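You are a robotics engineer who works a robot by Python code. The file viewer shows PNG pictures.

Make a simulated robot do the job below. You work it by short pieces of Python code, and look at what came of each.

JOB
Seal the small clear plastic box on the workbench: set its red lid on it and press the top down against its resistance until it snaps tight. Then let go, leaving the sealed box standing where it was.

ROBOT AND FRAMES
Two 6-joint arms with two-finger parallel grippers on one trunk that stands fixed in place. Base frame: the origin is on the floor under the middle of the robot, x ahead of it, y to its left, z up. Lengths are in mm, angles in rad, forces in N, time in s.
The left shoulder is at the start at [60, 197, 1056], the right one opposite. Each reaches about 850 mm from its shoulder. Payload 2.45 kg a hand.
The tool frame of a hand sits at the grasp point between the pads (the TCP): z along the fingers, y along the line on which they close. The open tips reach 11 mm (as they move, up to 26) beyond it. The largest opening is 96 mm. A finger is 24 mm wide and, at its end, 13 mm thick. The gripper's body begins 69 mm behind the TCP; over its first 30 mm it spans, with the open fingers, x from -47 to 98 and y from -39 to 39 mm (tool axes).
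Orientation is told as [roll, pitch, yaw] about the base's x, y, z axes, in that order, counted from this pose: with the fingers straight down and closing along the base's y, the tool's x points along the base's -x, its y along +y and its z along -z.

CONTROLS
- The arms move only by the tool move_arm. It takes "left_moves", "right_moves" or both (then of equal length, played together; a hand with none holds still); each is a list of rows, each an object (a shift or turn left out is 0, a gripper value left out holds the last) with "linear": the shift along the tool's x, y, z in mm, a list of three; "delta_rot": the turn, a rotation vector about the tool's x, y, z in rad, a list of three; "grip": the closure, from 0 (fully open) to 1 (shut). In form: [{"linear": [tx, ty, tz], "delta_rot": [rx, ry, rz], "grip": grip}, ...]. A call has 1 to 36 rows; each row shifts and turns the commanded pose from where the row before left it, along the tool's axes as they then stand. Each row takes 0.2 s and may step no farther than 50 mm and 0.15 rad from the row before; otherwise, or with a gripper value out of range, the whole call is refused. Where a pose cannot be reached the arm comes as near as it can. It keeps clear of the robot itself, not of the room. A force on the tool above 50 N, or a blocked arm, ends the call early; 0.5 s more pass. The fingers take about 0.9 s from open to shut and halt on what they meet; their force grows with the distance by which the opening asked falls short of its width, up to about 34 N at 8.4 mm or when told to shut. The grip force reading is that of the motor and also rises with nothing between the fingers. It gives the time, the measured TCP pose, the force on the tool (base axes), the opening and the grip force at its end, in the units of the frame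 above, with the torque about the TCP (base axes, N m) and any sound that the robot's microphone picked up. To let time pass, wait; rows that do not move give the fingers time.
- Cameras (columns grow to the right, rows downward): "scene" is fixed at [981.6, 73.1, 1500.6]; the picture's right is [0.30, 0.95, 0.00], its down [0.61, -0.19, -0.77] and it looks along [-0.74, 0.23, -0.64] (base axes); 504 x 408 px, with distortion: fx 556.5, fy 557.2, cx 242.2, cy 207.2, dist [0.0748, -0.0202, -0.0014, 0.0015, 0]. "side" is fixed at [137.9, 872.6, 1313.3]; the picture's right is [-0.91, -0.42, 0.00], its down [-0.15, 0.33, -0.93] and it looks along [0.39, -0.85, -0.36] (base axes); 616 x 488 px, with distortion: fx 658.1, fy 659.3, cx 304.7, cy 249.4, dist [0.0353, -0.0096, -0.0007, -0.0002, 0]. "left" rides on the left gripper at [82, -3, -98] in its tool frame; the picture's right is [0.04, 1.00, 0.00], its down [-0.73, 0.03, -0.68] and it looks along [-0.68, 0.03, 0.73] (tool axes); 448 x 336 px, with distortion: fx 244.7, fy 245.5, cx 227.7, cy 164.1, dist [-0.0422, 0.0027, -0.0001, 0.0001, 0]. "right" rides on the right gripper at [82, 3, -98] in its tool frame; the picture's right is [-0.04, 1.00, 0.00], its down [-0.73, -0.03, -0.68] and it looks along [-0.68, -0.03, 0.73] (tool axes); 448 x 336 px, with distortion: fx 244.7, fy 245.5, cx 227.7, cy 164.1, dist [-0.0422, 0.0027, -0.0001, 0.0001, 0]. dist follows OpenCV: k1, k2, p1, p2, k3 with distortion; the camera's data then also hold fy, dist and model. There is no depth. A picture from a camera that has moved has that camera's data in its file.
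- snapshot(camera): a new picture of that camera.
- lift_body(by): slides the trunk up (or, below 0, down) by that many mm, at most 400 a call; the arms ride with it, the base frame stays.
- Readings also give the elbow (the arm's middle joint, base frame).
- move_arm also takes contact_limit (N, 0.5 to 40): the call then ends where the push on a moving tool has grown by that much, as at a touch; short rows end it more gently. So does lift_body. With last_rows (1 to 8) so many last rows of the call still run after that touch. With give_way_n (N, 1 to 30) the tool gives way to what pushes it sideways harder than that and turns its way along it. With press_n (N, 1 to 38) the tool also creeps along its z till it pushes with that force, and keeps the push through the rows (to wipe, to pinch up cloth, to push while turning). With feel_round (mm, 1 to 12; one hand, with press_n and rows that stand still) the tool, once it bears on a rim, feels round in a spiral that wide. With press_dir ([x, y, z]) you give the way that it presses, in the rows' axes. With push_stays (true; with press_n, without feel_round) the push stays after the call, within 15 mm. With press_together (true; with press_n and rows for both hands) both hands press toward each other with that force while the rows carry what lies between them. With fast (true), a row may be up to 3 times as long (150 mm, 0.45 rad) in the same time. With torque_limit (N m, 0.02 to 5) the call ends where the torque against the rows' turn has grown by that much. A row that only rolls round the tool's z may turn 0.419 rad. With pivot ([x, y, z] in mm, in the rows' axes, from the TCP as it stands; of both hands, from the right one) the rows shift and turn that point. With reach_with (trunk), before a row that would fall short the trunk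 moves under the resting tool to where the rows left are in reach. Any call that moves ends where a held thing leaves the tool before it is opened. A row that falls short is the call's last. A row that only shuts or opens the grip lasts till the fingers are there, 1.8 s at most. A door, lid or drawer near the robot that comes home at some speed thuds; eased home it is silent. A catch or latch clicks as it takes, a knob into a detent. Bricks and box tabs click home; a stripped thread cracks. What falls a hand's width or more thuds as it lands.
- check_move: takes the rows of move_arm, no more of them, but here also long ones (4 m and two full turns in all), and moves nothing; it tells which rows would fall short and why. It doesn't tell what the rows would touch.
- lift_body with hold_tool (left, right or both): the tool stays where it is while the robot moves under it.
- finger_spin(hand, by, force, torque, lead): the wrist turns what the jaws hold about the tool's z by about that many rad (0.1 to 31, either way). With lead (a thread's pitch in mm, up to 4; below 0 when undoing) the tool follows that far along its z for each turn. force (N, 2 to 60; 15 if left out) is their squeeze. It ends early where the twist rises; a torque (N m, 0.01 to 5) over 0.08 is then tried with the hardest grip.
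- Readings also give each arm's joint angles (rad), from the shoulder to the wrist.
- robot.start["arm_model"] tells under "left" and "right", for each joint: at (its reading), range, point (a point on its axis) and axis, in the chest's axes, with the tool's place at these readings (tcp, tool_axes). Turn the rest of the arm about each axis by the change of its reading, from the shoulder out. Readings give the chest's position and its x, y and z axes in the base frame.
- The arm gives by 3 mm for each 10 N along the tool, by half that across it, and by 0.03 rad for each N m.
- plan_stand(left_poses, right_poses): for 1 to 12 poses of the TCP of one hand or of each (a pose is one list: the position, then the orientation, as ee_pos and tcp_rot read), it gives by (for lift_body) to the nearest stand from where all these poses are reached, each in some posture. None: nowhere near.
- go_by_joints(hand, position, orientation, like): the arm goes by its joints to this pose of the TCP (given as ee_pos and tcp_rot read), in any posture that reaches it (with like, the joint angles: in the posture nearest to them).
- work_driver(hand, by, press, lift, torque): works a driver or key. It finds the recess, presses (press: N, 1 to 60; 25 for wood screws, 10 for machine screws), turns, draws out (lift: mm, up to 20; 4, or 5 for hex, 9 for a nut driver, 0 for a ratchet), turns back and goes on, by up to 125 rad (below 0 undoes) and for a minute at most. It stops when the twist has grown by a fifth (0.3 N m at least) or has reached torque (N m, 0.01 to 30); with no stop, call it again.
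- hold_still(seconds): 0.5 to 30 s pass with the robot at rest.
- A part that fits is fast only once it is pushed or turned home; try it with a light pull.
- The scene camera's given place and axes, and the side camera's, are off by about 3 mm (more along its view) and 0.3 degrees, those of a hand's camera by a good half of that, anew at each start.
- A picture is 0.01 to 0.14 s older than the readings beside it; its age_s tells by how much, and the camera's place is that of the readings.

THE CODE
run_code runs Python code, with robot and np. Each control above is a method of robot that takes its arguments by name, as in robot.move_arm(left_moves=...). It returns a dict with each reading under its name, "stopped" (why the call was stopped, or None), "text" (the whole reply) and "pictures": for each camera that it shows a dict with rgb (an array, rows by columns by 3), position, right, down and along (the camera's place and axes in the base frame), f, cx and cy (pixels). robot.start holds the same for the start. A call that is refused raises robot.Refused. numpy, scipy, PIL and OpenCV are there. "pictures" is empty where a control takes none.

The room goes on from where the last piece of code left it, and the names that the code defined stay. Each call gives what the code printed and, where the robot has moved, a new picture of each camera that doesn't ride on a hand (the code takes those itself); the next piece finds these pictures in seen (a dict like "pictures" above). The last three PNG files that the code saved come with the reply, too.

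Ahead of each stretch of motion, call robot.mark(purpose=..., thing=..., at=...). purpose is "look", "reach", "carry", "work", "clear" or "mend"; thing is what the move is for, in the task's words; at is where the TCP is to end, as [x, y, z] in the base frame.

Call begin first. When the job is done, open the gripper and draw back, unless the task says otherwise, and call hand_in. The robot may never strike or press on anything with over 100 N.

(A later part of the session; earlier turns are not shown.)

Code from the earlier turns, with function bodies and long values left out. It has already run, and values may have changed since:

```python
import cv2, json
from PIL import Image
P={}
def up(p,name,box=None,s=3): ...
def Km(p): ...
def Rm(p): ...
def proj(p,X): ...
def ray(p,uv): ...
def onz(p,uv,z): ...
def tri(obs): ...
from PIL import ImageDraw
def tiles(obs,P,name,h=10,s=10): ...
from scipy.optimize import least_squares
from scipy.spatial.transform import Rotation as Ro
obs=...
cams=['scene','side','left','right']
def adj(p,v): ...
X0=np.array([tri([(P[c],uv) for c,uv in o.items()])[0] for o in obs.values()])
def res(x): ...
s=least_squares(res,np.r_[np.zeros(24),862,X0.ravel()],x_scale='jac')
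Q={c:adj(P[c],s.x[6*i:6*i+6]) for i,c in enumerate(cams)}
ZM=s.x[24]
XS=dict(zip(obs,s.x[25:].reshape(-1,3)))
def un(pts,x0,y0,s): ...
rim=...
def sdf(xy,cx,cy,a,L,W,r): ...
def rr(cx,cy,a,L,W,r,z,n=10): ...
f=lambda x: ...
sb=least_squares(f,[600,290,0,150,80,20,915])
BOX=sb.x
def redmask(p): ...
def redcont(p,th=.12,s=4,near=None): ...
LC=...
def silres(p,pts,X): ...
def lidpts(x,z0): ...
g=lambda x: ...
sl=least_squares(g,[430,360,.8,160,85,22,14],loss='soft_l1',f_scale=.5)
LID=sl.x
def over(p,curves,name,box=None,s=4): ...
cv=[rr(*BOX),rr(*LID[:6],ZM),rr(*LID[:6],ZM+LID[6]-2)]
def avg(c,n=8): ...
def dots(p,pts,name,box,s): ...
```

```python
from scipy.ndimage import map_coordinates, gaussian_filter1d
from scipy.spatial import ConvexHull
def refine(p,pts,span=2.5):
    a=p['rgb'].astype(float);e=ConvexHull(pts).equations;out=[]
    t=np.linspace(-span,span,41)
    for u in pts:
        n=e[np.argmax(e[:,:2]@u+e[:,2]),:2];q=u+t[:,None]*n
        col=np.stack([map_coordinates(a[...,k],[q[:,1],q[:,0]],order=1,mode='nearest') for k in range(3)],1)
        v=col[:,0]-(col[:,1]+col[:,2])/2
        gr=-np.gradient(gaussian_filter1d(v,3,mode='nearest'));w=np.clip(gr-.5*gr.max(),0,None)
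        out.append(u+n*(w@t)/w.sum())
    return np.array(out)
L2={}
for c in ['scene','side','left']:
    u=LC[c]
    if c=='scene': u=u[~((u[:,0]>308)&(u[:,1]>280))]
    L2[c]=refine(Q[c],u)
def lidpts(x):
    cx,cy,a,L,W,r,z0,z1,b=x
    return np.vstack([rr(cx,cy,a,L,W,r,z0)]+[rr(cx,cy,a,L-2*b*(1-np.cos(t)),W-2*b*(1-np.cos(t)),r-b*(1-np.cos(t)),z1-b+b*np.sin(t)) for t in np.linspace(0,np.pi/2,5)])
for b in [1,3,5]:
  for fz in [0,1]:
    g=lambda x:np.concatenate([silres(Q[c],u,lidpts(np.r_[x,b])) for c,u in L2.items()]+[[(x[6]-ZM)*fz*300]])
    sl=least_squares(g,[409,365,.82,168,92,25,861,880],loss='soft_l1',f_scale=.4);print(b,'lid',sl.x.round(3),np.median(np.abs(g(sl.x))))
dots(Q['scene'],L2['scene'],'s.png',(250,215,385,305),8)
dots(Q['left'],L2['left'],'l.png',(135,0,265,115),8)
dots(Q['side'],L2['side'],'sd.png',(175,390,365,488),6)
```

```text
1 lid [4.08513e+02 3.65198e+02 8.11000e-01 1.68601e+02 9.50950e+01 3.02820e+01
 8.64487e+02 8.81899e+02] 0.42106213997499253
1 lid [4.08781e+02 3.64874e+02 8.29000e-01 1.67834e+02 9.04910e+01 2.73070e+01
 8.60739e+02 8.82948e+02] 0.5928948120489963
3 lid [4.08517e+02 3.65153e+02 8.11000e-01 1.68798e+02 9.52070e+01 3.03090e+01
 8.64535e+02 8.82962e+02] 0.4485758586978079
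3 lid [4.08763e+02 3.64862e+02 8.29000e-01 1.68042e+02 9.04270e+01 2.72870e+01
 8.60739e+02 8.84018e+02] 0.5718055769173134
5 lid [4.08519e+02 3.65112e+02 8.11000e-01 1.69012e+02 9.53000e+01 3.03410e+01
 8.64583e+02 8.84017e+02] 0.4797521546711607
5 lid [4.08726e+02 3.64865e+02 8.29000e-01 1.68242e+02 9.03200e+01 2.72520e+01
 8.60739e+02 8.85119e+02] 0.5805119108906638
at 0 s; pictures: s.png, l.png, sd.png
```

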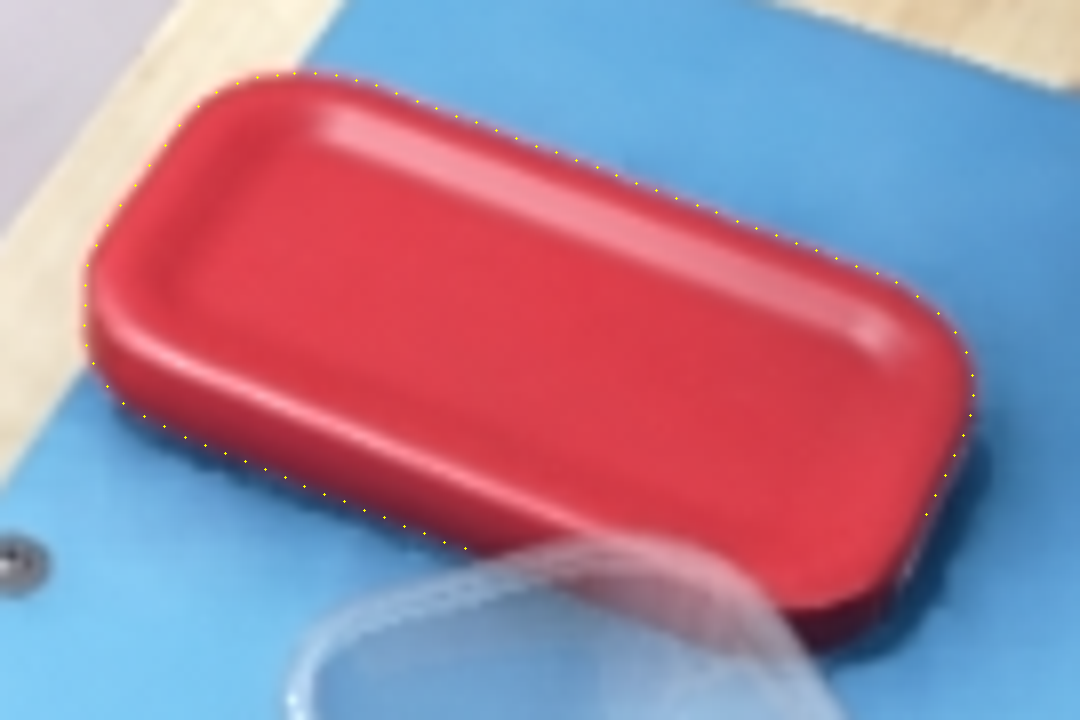

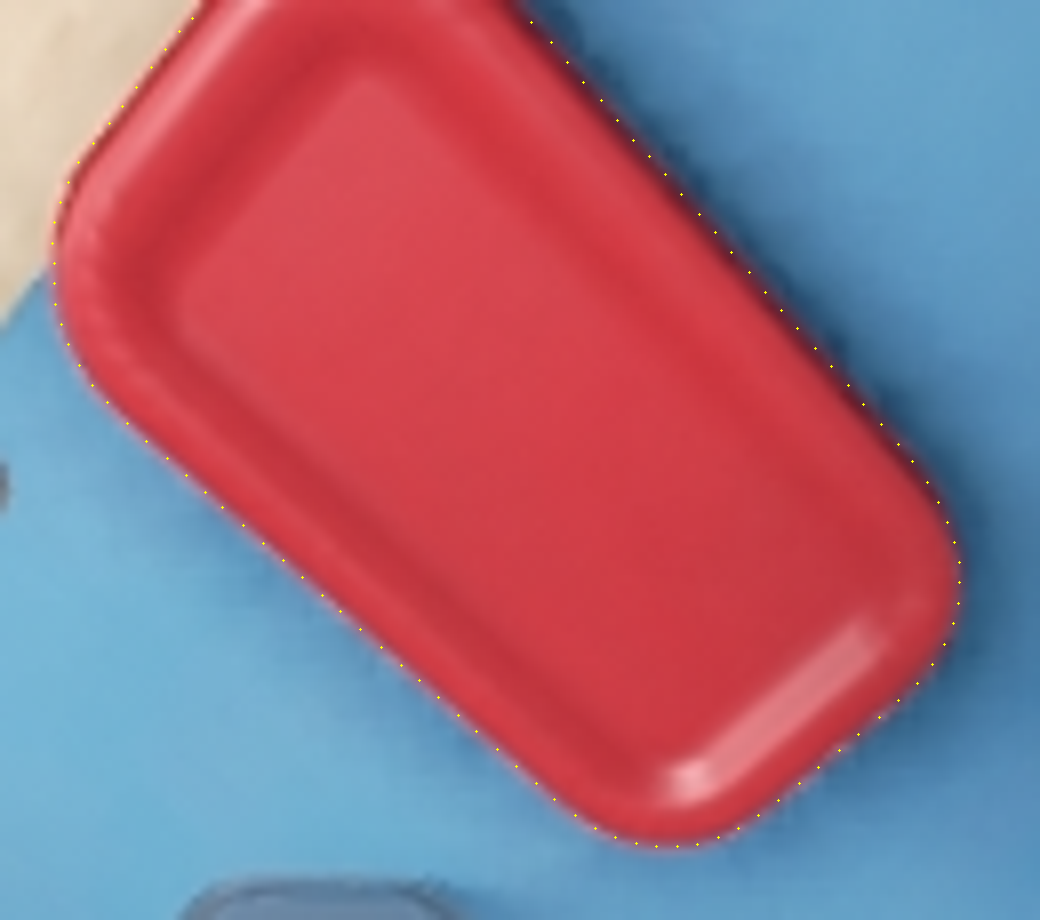

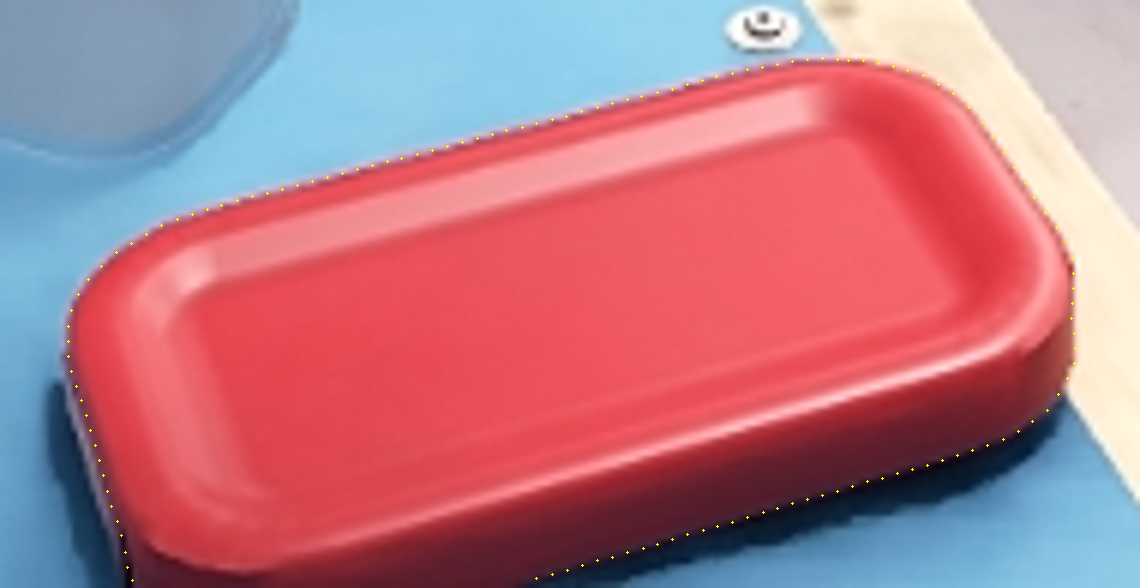

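```python
np.set_printoptions(suppress=True,precision=3,linewidth=160)
nb=len(s.x)
def res2(x):
    Qq={c:adj(P[c],x[6*i:6*i+6]) for i,c in enumerate(cams)}
    l=x[nb:nb+9];bx=x[nb+9:]
    return np.concatenate([res(x[:nb])]+[silres(Qq[c],u,lidpts(l))/.8 for c,u in L2.items()]+[sdf(onz(Qq[c],u,bx[6]),*bx[:6])/1.5 for c,u in rim.items()]+[[(l[8]-3)/1]])
s2=least_squares(res2,np.r_[s.x,sl.x,3,BOX],x_scale='jac',loss='soft_l1')
print(s2.x[:24].reshape(4,6),s2.x[24],'\nlid',s2.x[nb:nb+9],'\nbox',s2.x[nb+9:])
Q2={c:adj(P[c],s2.x[6*i:6*i+6]) for i,c in enumerate(cams)}
l=s2.x[nb:nb+9]
for c,u in L2.items(): print(c,silres(Q2[c],u,lidpts(l))[::3].round(1))
cv=[rr(*l[:6],l[6]),rr(*l[:6],l[7]-l[8])]
over(Q2['scene'],cv,'s.png',(250,215,385,305),8);over(Q2['left'],cv,'l.png',(135,0,265,115),8);over(Q2['side'],cv,'sd.png',(175,390,365,488),6)
```

```text
[[-1.065 -4.343  0.97   0.    -0.006  0.004]
 [-0.698 -2.21   1.188  0.01  -0.003 -0.   ]
 [-0.441  2.619  0.092  0.001 -0.001  0.   ]
 [ 1.237 -0.061 -0.798 -0.001 -0.001 -0.001]] 858.3279713489366 
lid [409.666 366.58    0.809 169.367  96.11   30.716 862.847 880.058   2.658] 
box [581.53  318.149   0.024 163.13   91.002  26.387 917.88 ]
scene [ 0.8  0.6 -0.2  0.1  0.  -0.1 -0.9 -1.1 -0.6 -0.3 -0.   0.4  0.5 -0.1  0.7 -0.4 -1.7 -1.9 -1.5 -1.2 -0.7 -0.4  0.   0.4  0.7  1.1  1. ]
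side [ 0.4  0.4  0.6  0.6  0.4  0.4  0.1  0.  -0.  -0.3 -0.3 -0.5 -0.6 -0.7 -1.1 -0.9 -0.7  0.4  0.9  0.3 -0.8 -0.3  0.1  1.4  0.5  0.3  0.4  0.2  0.3  0.  -0.
 -0.2 -0.2 -0.3 -0.4 -0.3 -0.1 -0.7 -0.5 -0.1  0.2  0.4  0.7  0.8  0.6]
left [-0.8 -0.3 -0.1  0.1  0.1  0.3  0.3  0.1  0.1  0.1  0.1  0.2  0.2  0.2  0.2  0.1 -0.1 -0.4 -0.6 -0.4 -0.2  0.3  0.6  0.1 -0.6 -0.4 -0.3 -0.1  0.1  0.3  0.4
  0.7]
at 0 s; pictures: s.png, l.png, sd.png
```

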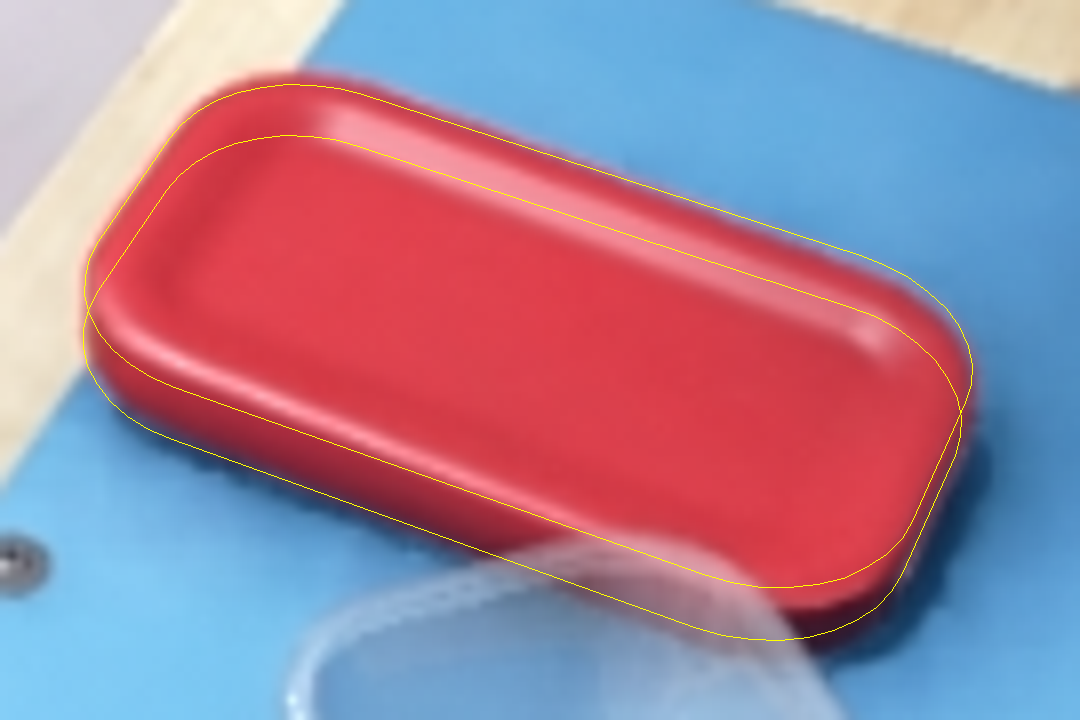

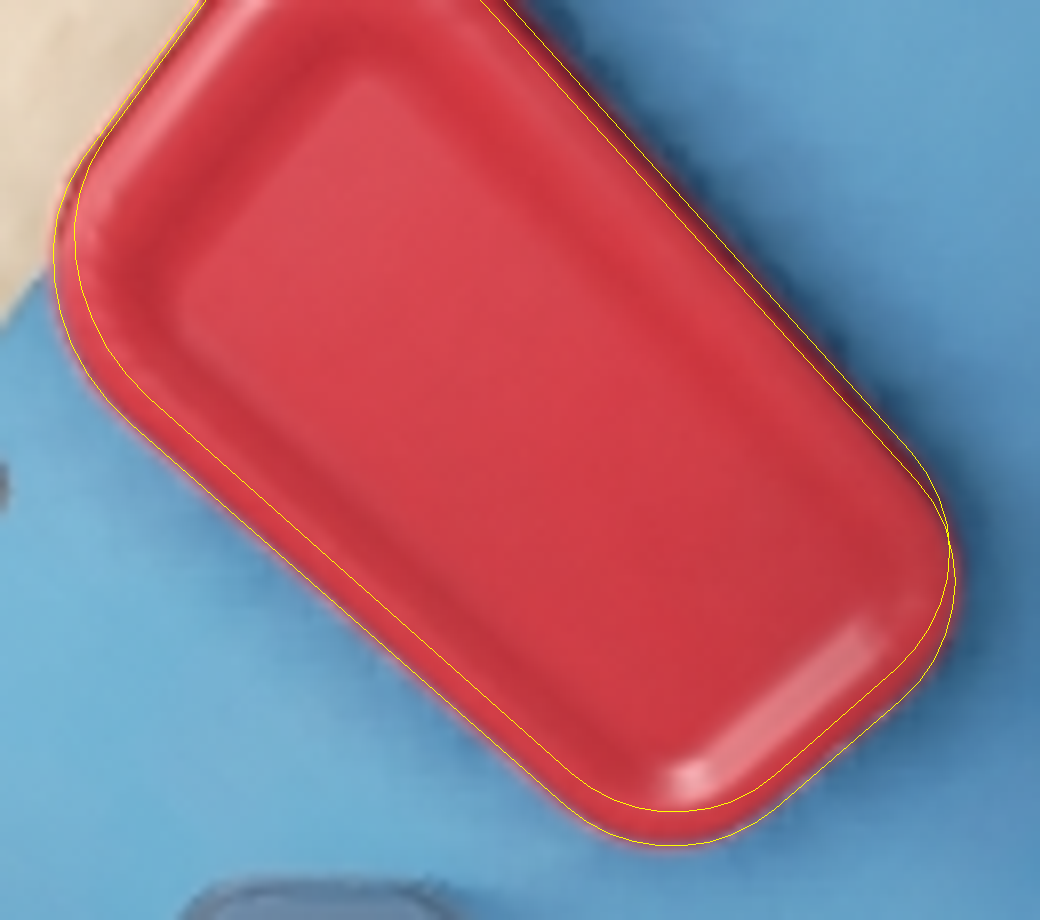

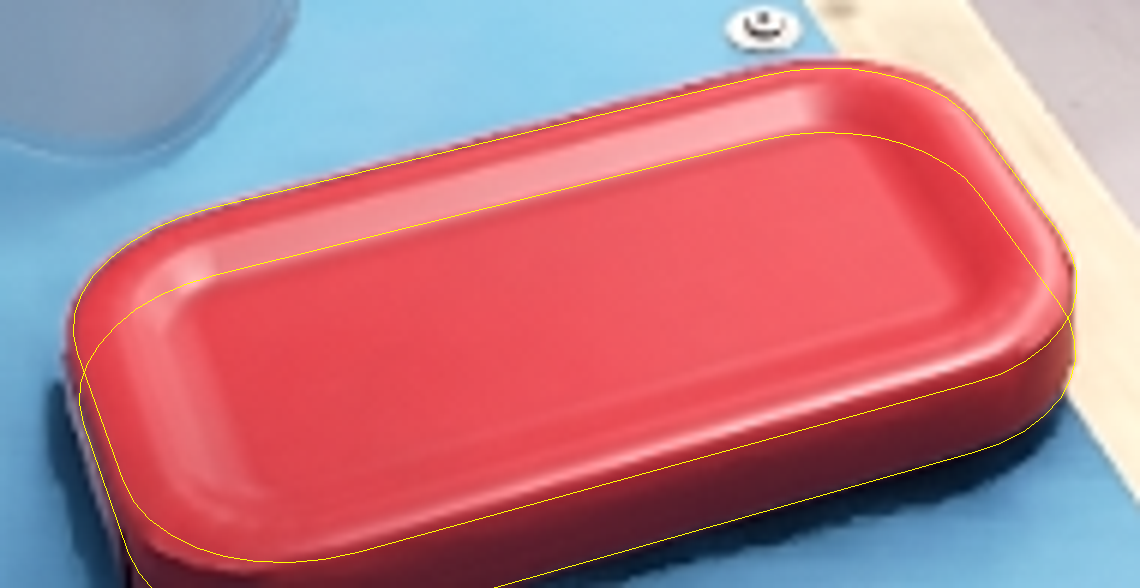

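```python
def lidT(x):
    X=lidpts(np.r_[0,0,0,x[3:6],0,x[7],x[8]])
    return X@Ro.from_euler('xyz',[x[9],x[10],x[2]]).as_matrix().T+[x[0],x[1],x[6]]
g=lambda x:np.concatenate([silres(Q[c],u,lidT(x)) for c,u in L2.items()]+[[(x[8]-3)/2]])
sl=least_squares(g,[409,365,.82,168,92,25,861,20,3,0,0],loss='soft_l1',f_scale=.4,x_scale='jac');print('lid',sl.x.round(3),np.median(np.abs(g(sl.x))))
for c,u in L2.items(): print(c,silres(Q[c],u,lidT(sl.x))[::3].round(1))
X=lidT(sl.x);cv=[X[:40],X[40:80]]
over(Q['scene'],cv,'s.png',(250,215,385,305),8);over(Q['left'],cv,'l.png',(135,0,265,115),8);over(Q['side'],cv,'sd.png',(175,390,365,488),6)
```

```text
lid [408.77  365.44    0.784 166.491  94.855  28.895 863.843  15.663  -1.415  -0.001   0.043] 0.12652902639342756
scene [-0.   0.1 -0.1 -0.1 -0.1  0.4  0.  -0.3 -0.  -0.1 -0.2 -0.1 -0.4 -0.3 -0.1 -0.1 -0.1 -0.   0.1  0.   0.1  0.2  0.2  0.2  0.2  0.2  0.1]
side [-0.4 -0.2  0.1  0.2  0.1  0.2  0.1  0.1  0.1  0.   0.1 -0.  -0.  -0.  -0.3 -0.1  0.   0.1  0.   0.4 -0.2 -0.   0.1  0.8  0.1 -0.1  0.1 -0.   0.2 -0.  -0.
 -0.1  0.  -0.1  0.1  0.5  0.9 -0.2 -0.4 -0.2 -0.1 -0.3 -0.2 -0.2 -0.3]
left [-0.   0.2  0.2  0.1 -0.   0.1  0.2  0.2  0.1  0.1  0.1  0.   0.   0.  -0.1 -0.1  0.  -0.  -0.2 -0.2 -0.2 -0.1 -0.1 -0.1 -0.2 -0.2 -0.2 -0.2 -0.1 -0.1 -0.2
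 -0.1]
at 0 s; pictures: s.png, l.png, sd.png
```

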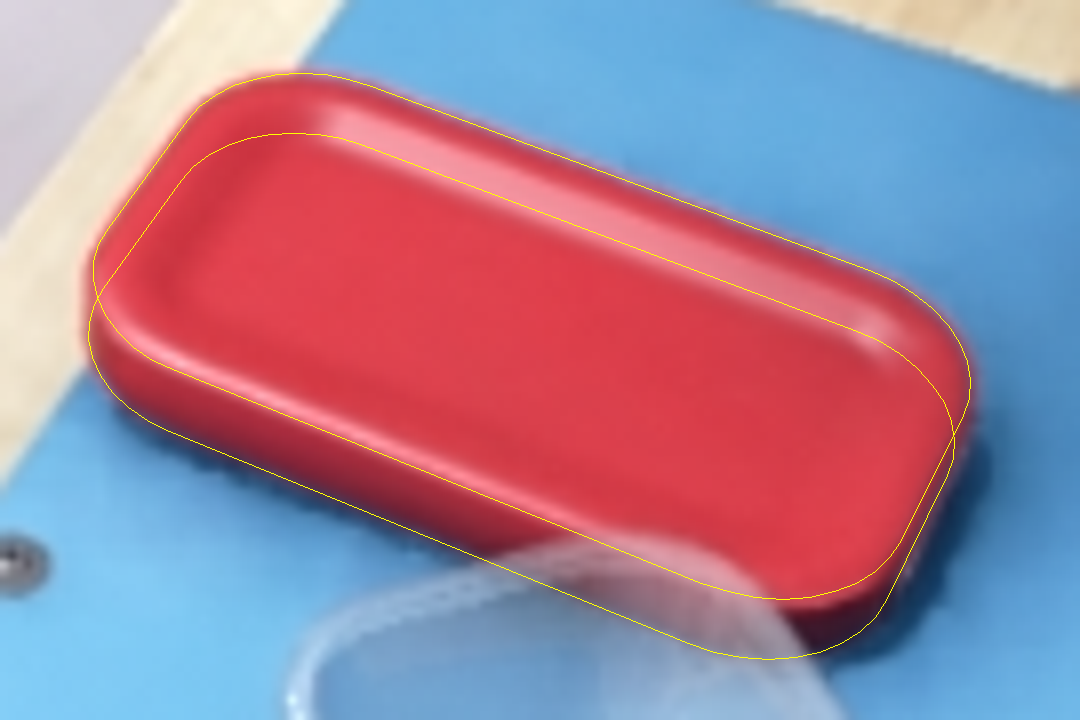

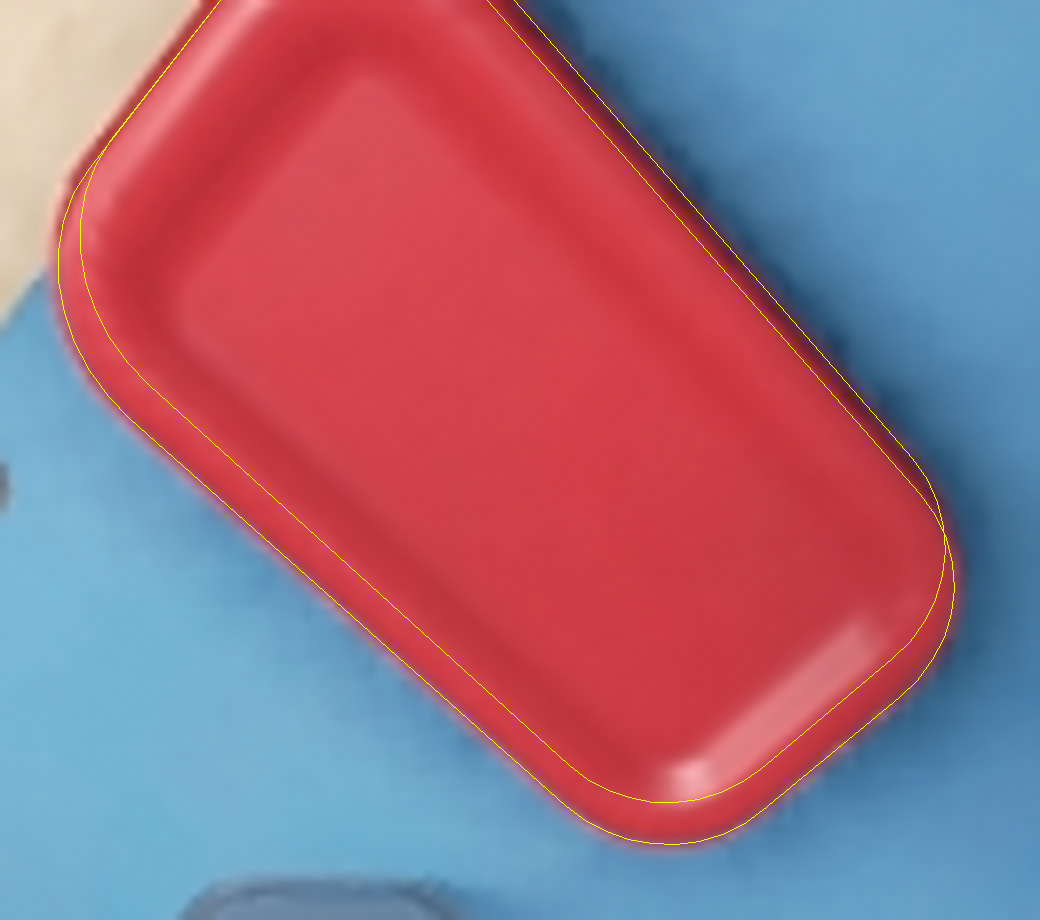

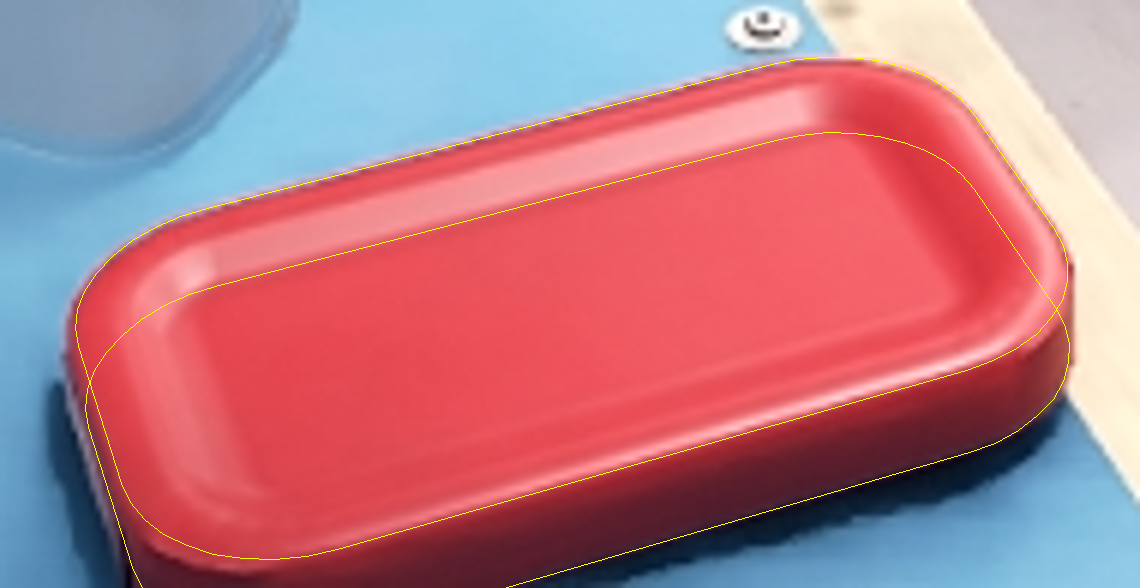

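```python
LIDT=sl.x.copy()
print(proj(Q['scene'],[2*XS['A']-XS['B']]))
D0=np.diag([-1.,1,-1])
def Rt(rpy): return Ro.from_euler('xyz',rpy).as_matrix()@D0
st=dict(robot.start)
def pose(h='left'): return np.array(st[h+'_ee_pos'],float),Rt(st[h+'_tcp_rot'])
def rows_from(poses,p0,R0,grips=None):
    rows=[]
    for i,(p,R) in enumerate(poses):
        r={'linear':(R0.T@(p-p0)).tolist(),'delta_rot':Ro.from_matrix(R0.T@R).as_rotvec().tolist()}
        if grips is not None and grips[i] is not None: r['grip']=float(grips[i])
        rows.append(r);p0,R0=p,R
    return rows
def line(p1,rpy,n,h='left',grip=None):
    p0,R0=pose(h);R1=Rt(rpy);w=Ro.from_matrix(R0.T@R1).as_rotvec();p1=np.array(p1,float)
    t=np.arange(1,n+1)/n;t=t*t*(3-2*t)
    return rows_from([(p0+(p1-p0)*u,R0@Ro.from_rotvec(w*u).as_matrix()) for u in t],p0,R0,[grip]*n)
def mv(rows,h='left',**k):
    r=robot.move_arm(**{h+'_moves':rows},**k);st.update(r)
    print('\n'.join(l for l in r['text'].split('\n') if not l.startswith(('right' if h=='left' else 'left','chest axes','trunk'))));return r
print(robot.plan_stand(left_poses=[[409,365,875,0,0,.784],[580,317,930,0,0,.025],[640,317,930,0,0,.025]])['text'])
print(robot.check_move(left_moves=line([409,365.4,875],[0,0,.784],14))['text'])
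```

```text
[[306.199 205.881]]
by: None
every row is in reach
at 0 s; pictures: scene, side
```

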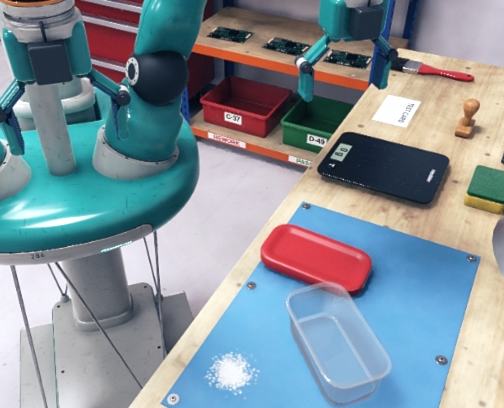

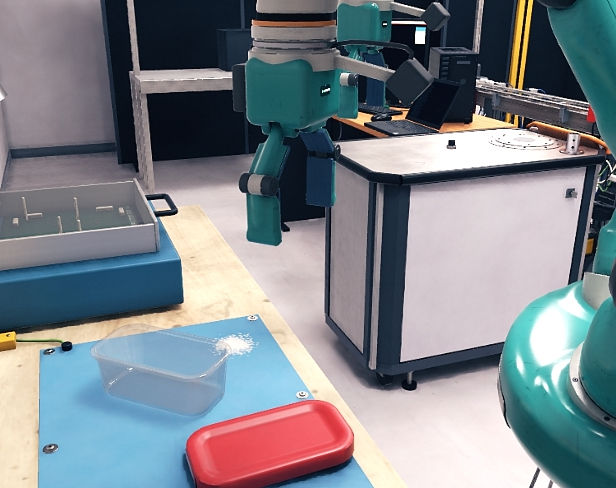

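```python
for p in [[409,365,875,0,0,.784],[520,317,930,0,0,.025],[580,317,930,0,0,.025],[580,317,960,0,0,.025],[610,317,945,0,0,.025],[640,317,945,0,0,.025],[640,317,945,0,-.3,.025]]:
    print(p,robot.plan_stand(left_poses=[p])['text'],'|',robot.check_move(left_moves=line(p[:3],p[3:],14))['text'])
```

```text
[409, 365, 875, 0, 0, 0.784] by: 0.0 | every row is in reach
[520, 317, 930, 0, 0, 0.025] by: 0.0 | every row is in reach
[580, 317, 930, 0, 0, 0.025] by: 0.0 | every row is in reach
[580, 317, 960, 0, 0, 0.025] by: 0.0 | every row is in reach
[610, 317, 945, 0, 0, 0.025] by: 0.0 | every row is in reach
[640, 317, 945, 0, 0, 0.025] by: None | every row is in reach
[640, 317, 945, 0, -0.3, 0.025] by: 0.0 | every row is in reach
at 0 s; pictures: scene, side
```

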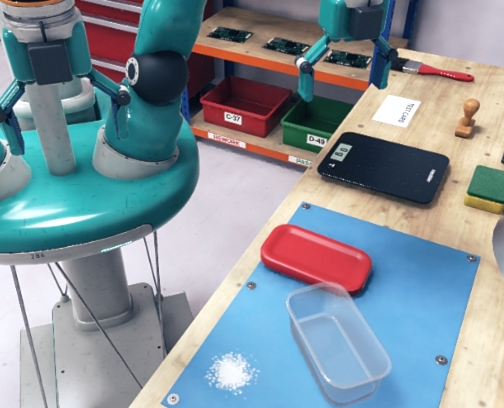

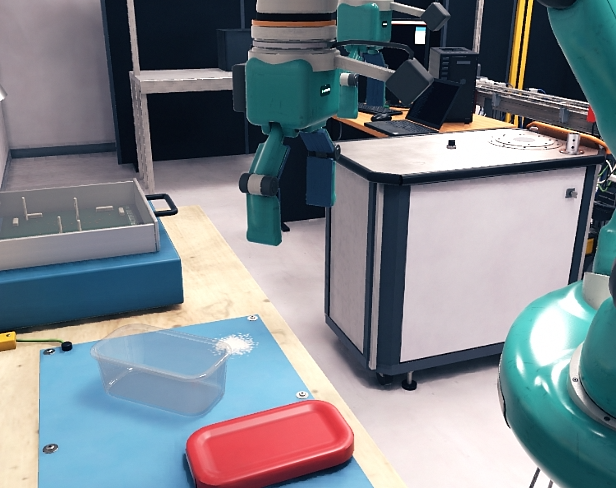

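```python
robot.mark(purpose='reach',thing='red lid',at=[408.8,365.4,965])
r=mv(line([408.8,365.4,965],[0,0,.784],10))
H1=avg('left',4);up(H1,'l.png',s=3);S1=dict(st)
```

```text
time: 3.1
left_ee_pos: [409.9, 364.9, 967.5]
left_tcp_rot: [0.001, 0.004, 0.784]
left_contact_force: [1.0, -1.2, 0.5]
left_torque: [0.0, 0.02, 0.04]
left_gripper_width: 95.9
left_grasp_force: 0.0
left_joint angles: [0.311, 0.234, 0.0, 1.944, -0.429, 0.904, 0.731]
left_elbow: [167.3, 340.9, 1343.4]
left joints allow a turn about the tool's z of: [3.665, -2.269]
chest position: [0.4, -0.1, 1054.3]
at 3 s; pictures: scene, side, l.png
```

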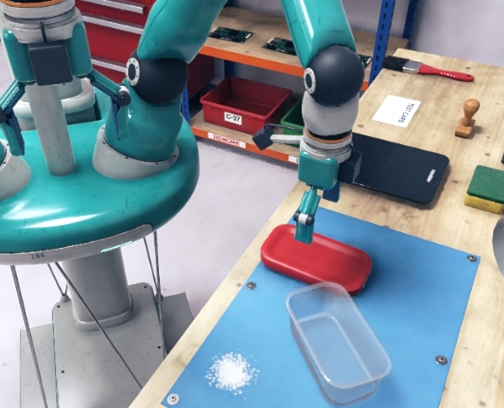

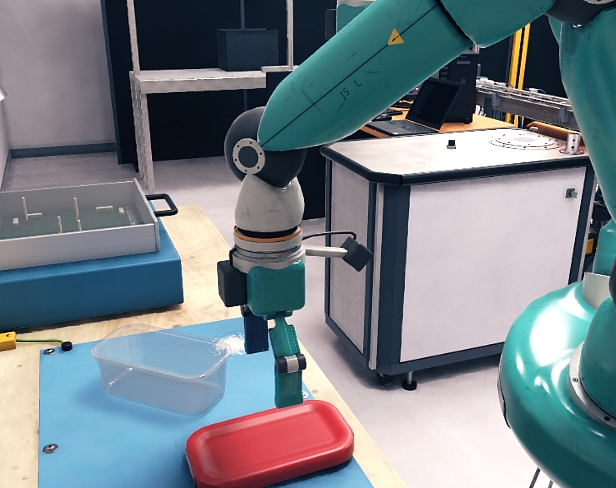

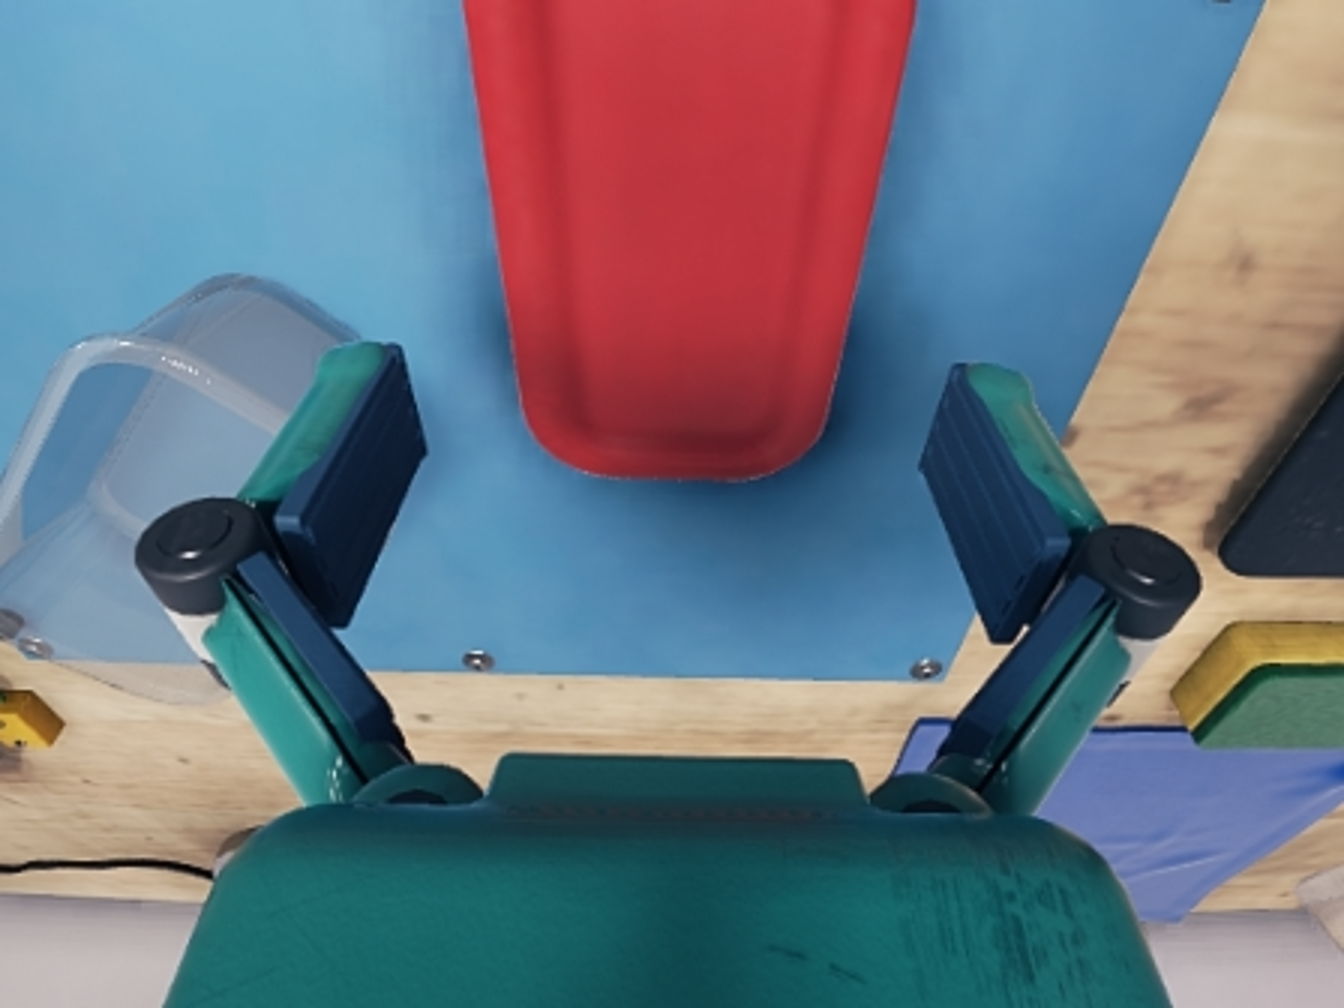

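```python
u=refine(H1,redcont(H1,near=(228,80)));U1=u
p0,R0=pose()
Rl=Ro.from_euler('xyz',[0,.043,.784]).as_matrix()
def onplane(p,uv,X0,n):
    d=ray(p,uv);return p['position']+d*(((X0-p['position'])@n)/(d@n))[:,None]
for zz in [876,878,880]:
    X=onplane(H1,u,np.array([408.8,365.4,zz]),Rl[:,2]);T=(X-[408.8,365.4,zz])@Rl
    o=[]
    for sg in(1,-1):
        m=(T[:,1]*sg>0)&(T[:,0]<45);o.append(np.polyfit(T[m,0],T[m,1],1))
    print(zz,o,'W',o[0][1]-o[1][1],'end',T[:,0].max())
print(T[::3,:2].round(1).tolist())
# pad corners in tool frame
Hc=dict(H1);Hc['position']=R0.T@(H1['position']-p0)
for k in['right','down','along']:Hc[k]=R0.T@H1[k]
print(Hc['position'])
pc=un([(401,346),(427,453),(955,366),(919,468)],0,0,3)
print(onz(Hc,pc,11))
print(proj(Hc,[[12,-48,11],[-12,-48,11],[12,48,11],[-12,48,11]]),pc)
dots(H1,u,'l.png',(100,0,350,220),5)
```

```text
code6:12: RuntimeWarning: invalid value encountered in divide
  out.append(u+n*(w@t)/w.sum())
876 [array([-0.001, 47.266]), array([  0.002, -51.202])] W 98.46794015842096 end nan
878 [array([-0.001, 46.703]), array([  0.002, -50.699])] W 97.40254879933781 end nan
880 [array([-0.001, 46.138]), array([  0.002, -50.195])] W 96.3329753080508 end nan
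[[nan, nan], [-50.3, -50.3], [-46.0, -50.3], [-41.4, -50.3], [-36.7, -50.3], [-31.8, -50.3], [-26.7, -50.3], [-21.4, -50.3], [-15.9, -50.2], [-10.2, -50.1], [-4.2, -50.2], [2.0, -50.2], [8.5, -50.2], [15.3, -50.1], [22.4, -50.1], [29.9, -50.1], [37.7, -50.1], [46.0, -50.1], [54.8, -49.8], [64.0, -47.8], [72.8, -42.9], [78.5, -35.8], [81.8, -28.3], [82.8, -20.6], [82.9, -12.9], [82.9, -5.2], [82.8, 2.5], [82.3, 10.2], [82.8, 17.9], [81.2, 25.7], [77.7, 33.1], [71.4, 39.8], [62.4, 44.6], [53.0, 45.9], [44.0, 46.0], [35.7, 46.1], [27.7, 46.1], [20.2, 46.1], [13.0, 46.1], [6.1, 46.1], [-0.4, 46.1], [-6.7, 46.1], [-12.7, 46.2], [-18.5, 46.2], [-24.0, 46.2], [-29.4, 46.2], [-34.5, 46.2], [-39.4, 46.2], [-44.2, 46.3], [-48.8, 46.2], [-53.2, 46.2], [-57.5, 45.9]]
[ 83.751  -3.485 -96.869]
[[ 16.463 -48.974  11.   ]
 [ -7.023 -49.149  11.   ]
 [ 16.081  46.173  11.   ]
 [ -7.21   45.779  11.   ]]
[[136.889 122.33 ]
 [145.461 157.117]
 [319.027 128.167]
 [307.454 161.706]] [[133.167 114.833]
 [141.833 150.5  ]
 [317.833 121.5  ]
 [305.833 155.5  ]]
at 3 s; pictures: l.png
```

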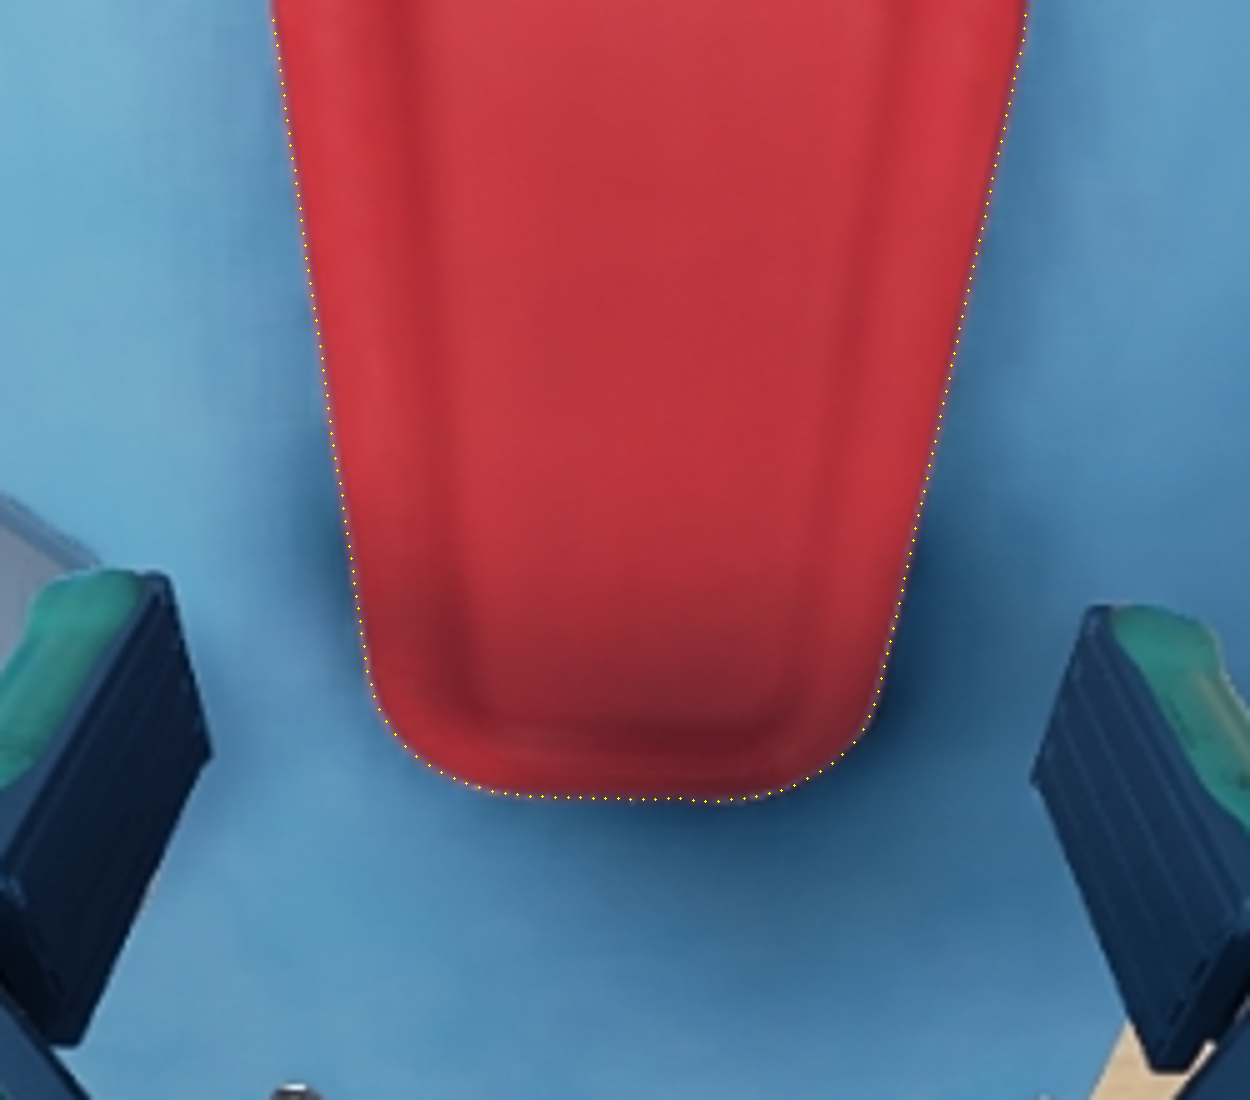

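```python
r=robot.snapshot(camera='left');print(r['text']); print(H1['position'],r['pictures']['left']['position'])
def upg(p,box,s,g=.6):
    a=((p['rgb']/255.)**g*255).astype(np.uint8);im=Image.fromarray(a).crop(box);return im.resize((im.width*s,im.height*s),Image.LANCZOS)
W=Image.new('RGB',(1400,840));W.paste(upg(Q['side'],(175,428,225,488),14),(0,0));W.paste(upg(Q['side'],(315,412,365,472),14),(700,0));W.save('sd.png')
W=Image.new('RGB',(1400,840));W.paste(upg(Q['scene'],(250,220,300,280),14),(0,0));W.paste(upg(Q['scene'],(332,242,382,302),14),(700,0));W.save('s.png')
W=Image.new('RGB',(1400,840));W.paste(upg(Q['left'],(133,0,183,60),14),(0,0));W.paste(upg(Q['left'],(212,55,262,115),14),(700,0));W.save('l.png')
```

```text
taken
[ 353.4  303.5 1064.7] [ 353.4  303.5 1064.7]
at 3 s; pictures: sd.png, s.png, l.png
```

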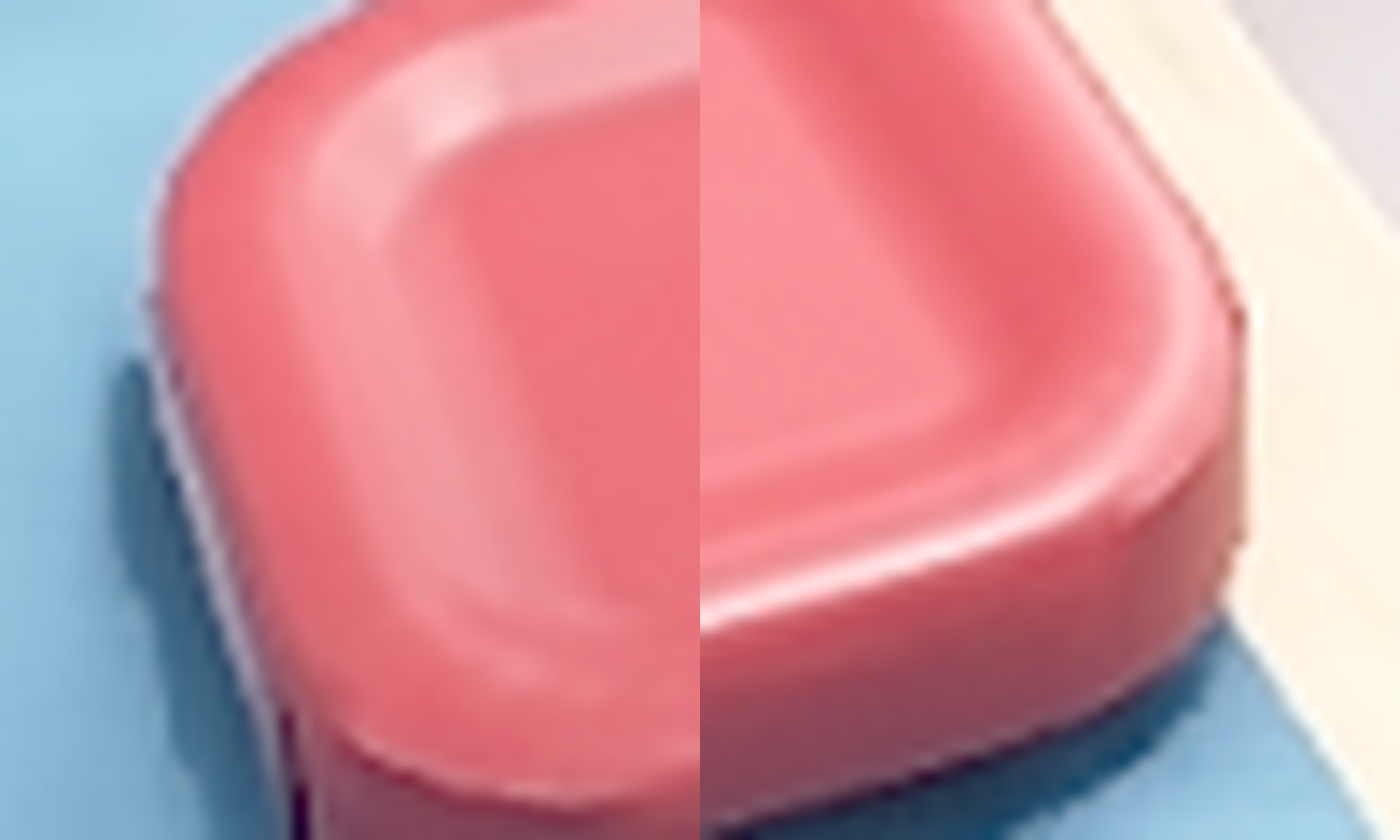

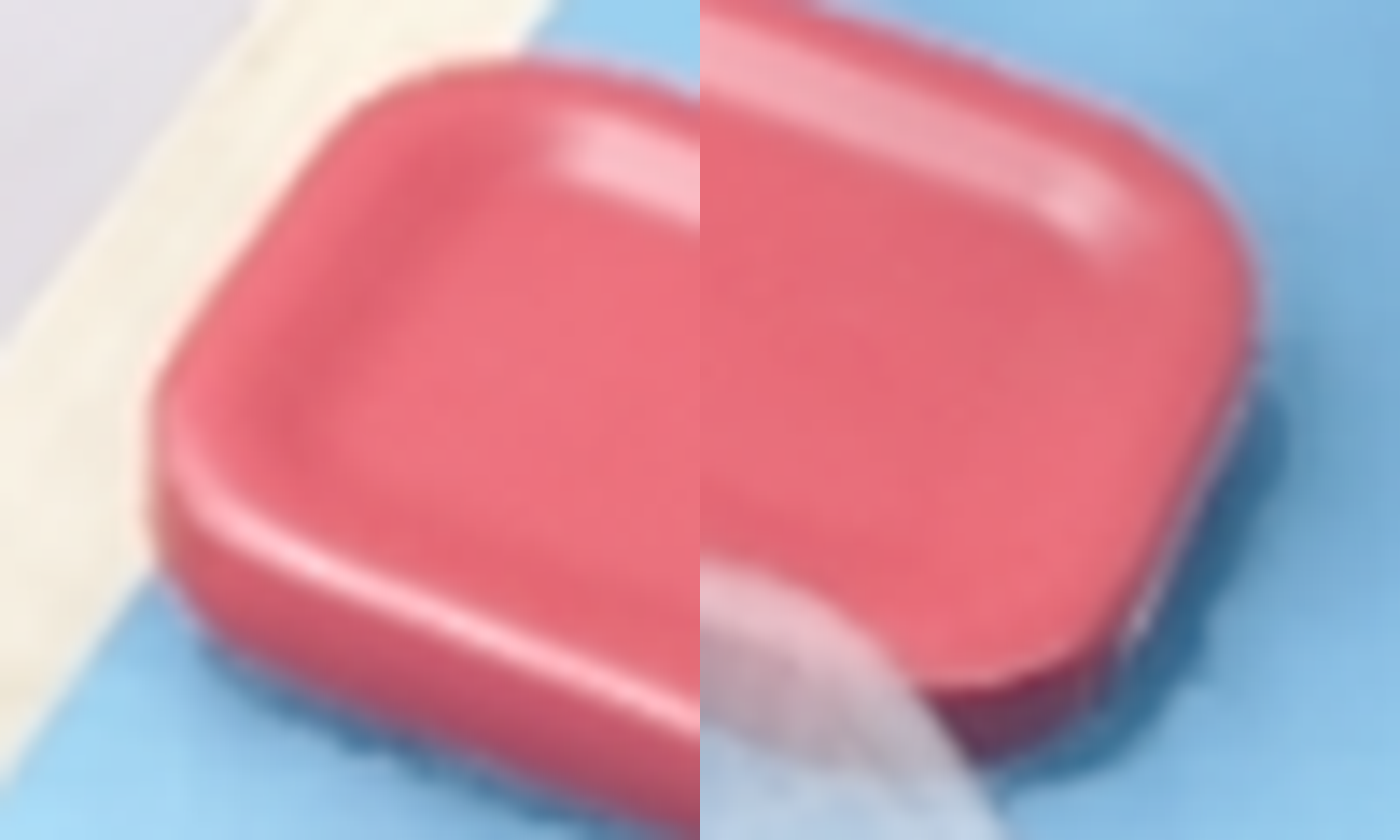

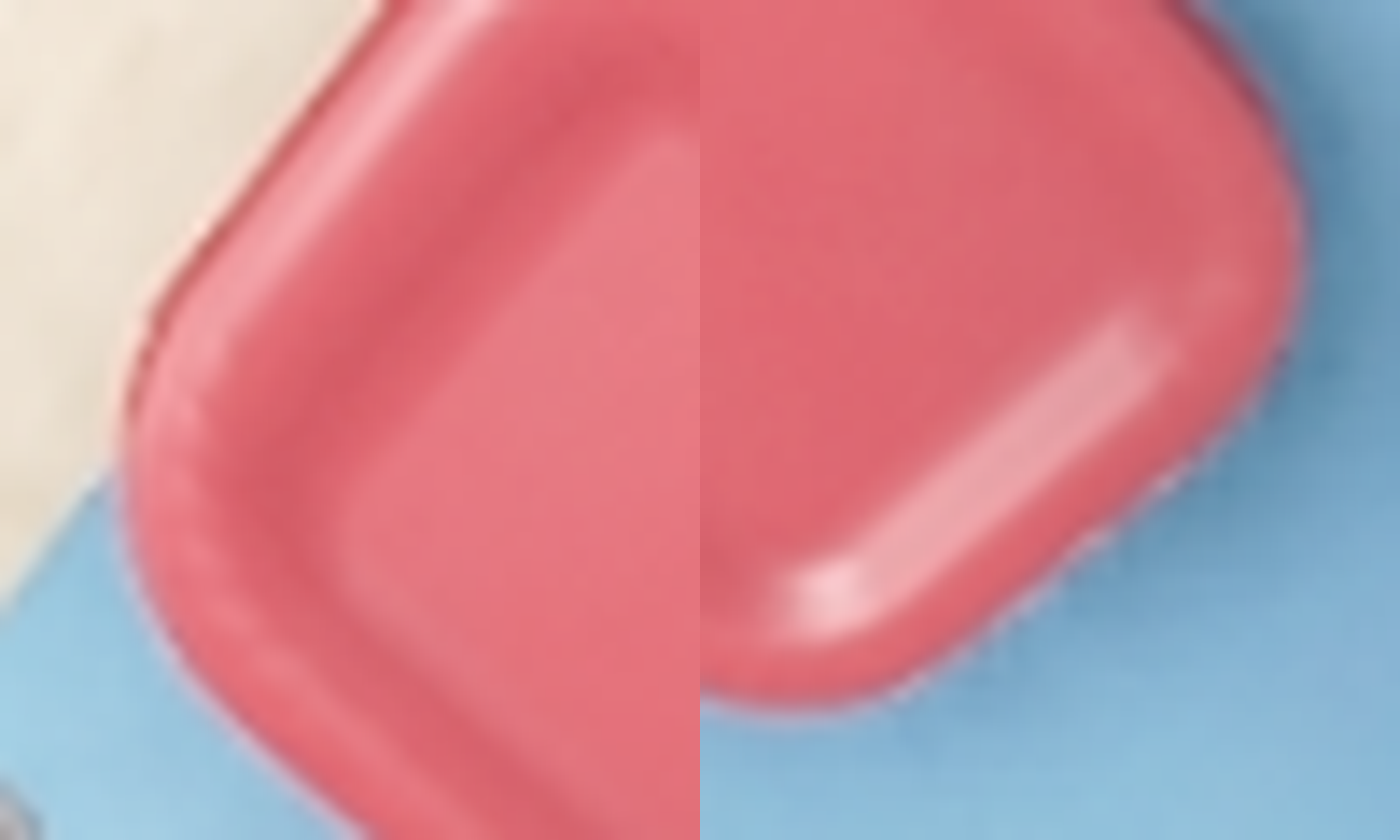

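```python
p00,R00=np.array(robot.start['left_ee_pos']),Rt(robot.start['left_tcp_rot'])
CM=dict(P['left']);CM['position']=R00.T@(P['left']['position']-p00)
for k in['right','down','along']:CM[k]=R00.T@P['left'][k]
print(CM['position'],Rm(CM))
def toolpose(p):
    R=Rm(p).T@Rm(CM);return p['position']-R@CM['position'],R
def rpy(R): return Ro.from_matrix(R@D0).as_euler('xyz')
print(toolpose(H1)[0],rpy(toolpose(H1)[1]))
def hand(p,v):
    t,R=toolpose(p);m=adj(CM,v);q=dict(p);q['position']=t+R@m['position']
    for k in['right','down','along']:q[k]=R@m[k]
    return q
P['h1']=H1
o1={'C':{'h1':(159,219.7)},'E':{'h1':(308.3,222.3)},'H':{'h1':(314.3,226.7)},'F':{'h1':(11.3,215.5)}}
tiles(o1,P,'t.png')
W=Image.new('RGB',(1400,840));W.paste(upg(H1,(110,105,160,165),14,.8),(0,0));W.paste(upg(H1,(290,110,340,170),14,.8),(700,0));W.save('l.png')
```

```text
[ 81.405  -5.595 -98.328] [[ 0.04   0.999 -0.   ]
 [-0.733  0.029 -0.679]
 [-0.679  0.027  0.734]]
[406.651 364.647 965.948] [0.002 0.005 0.783]
at 3 s; pictures: t.png, l.png
```

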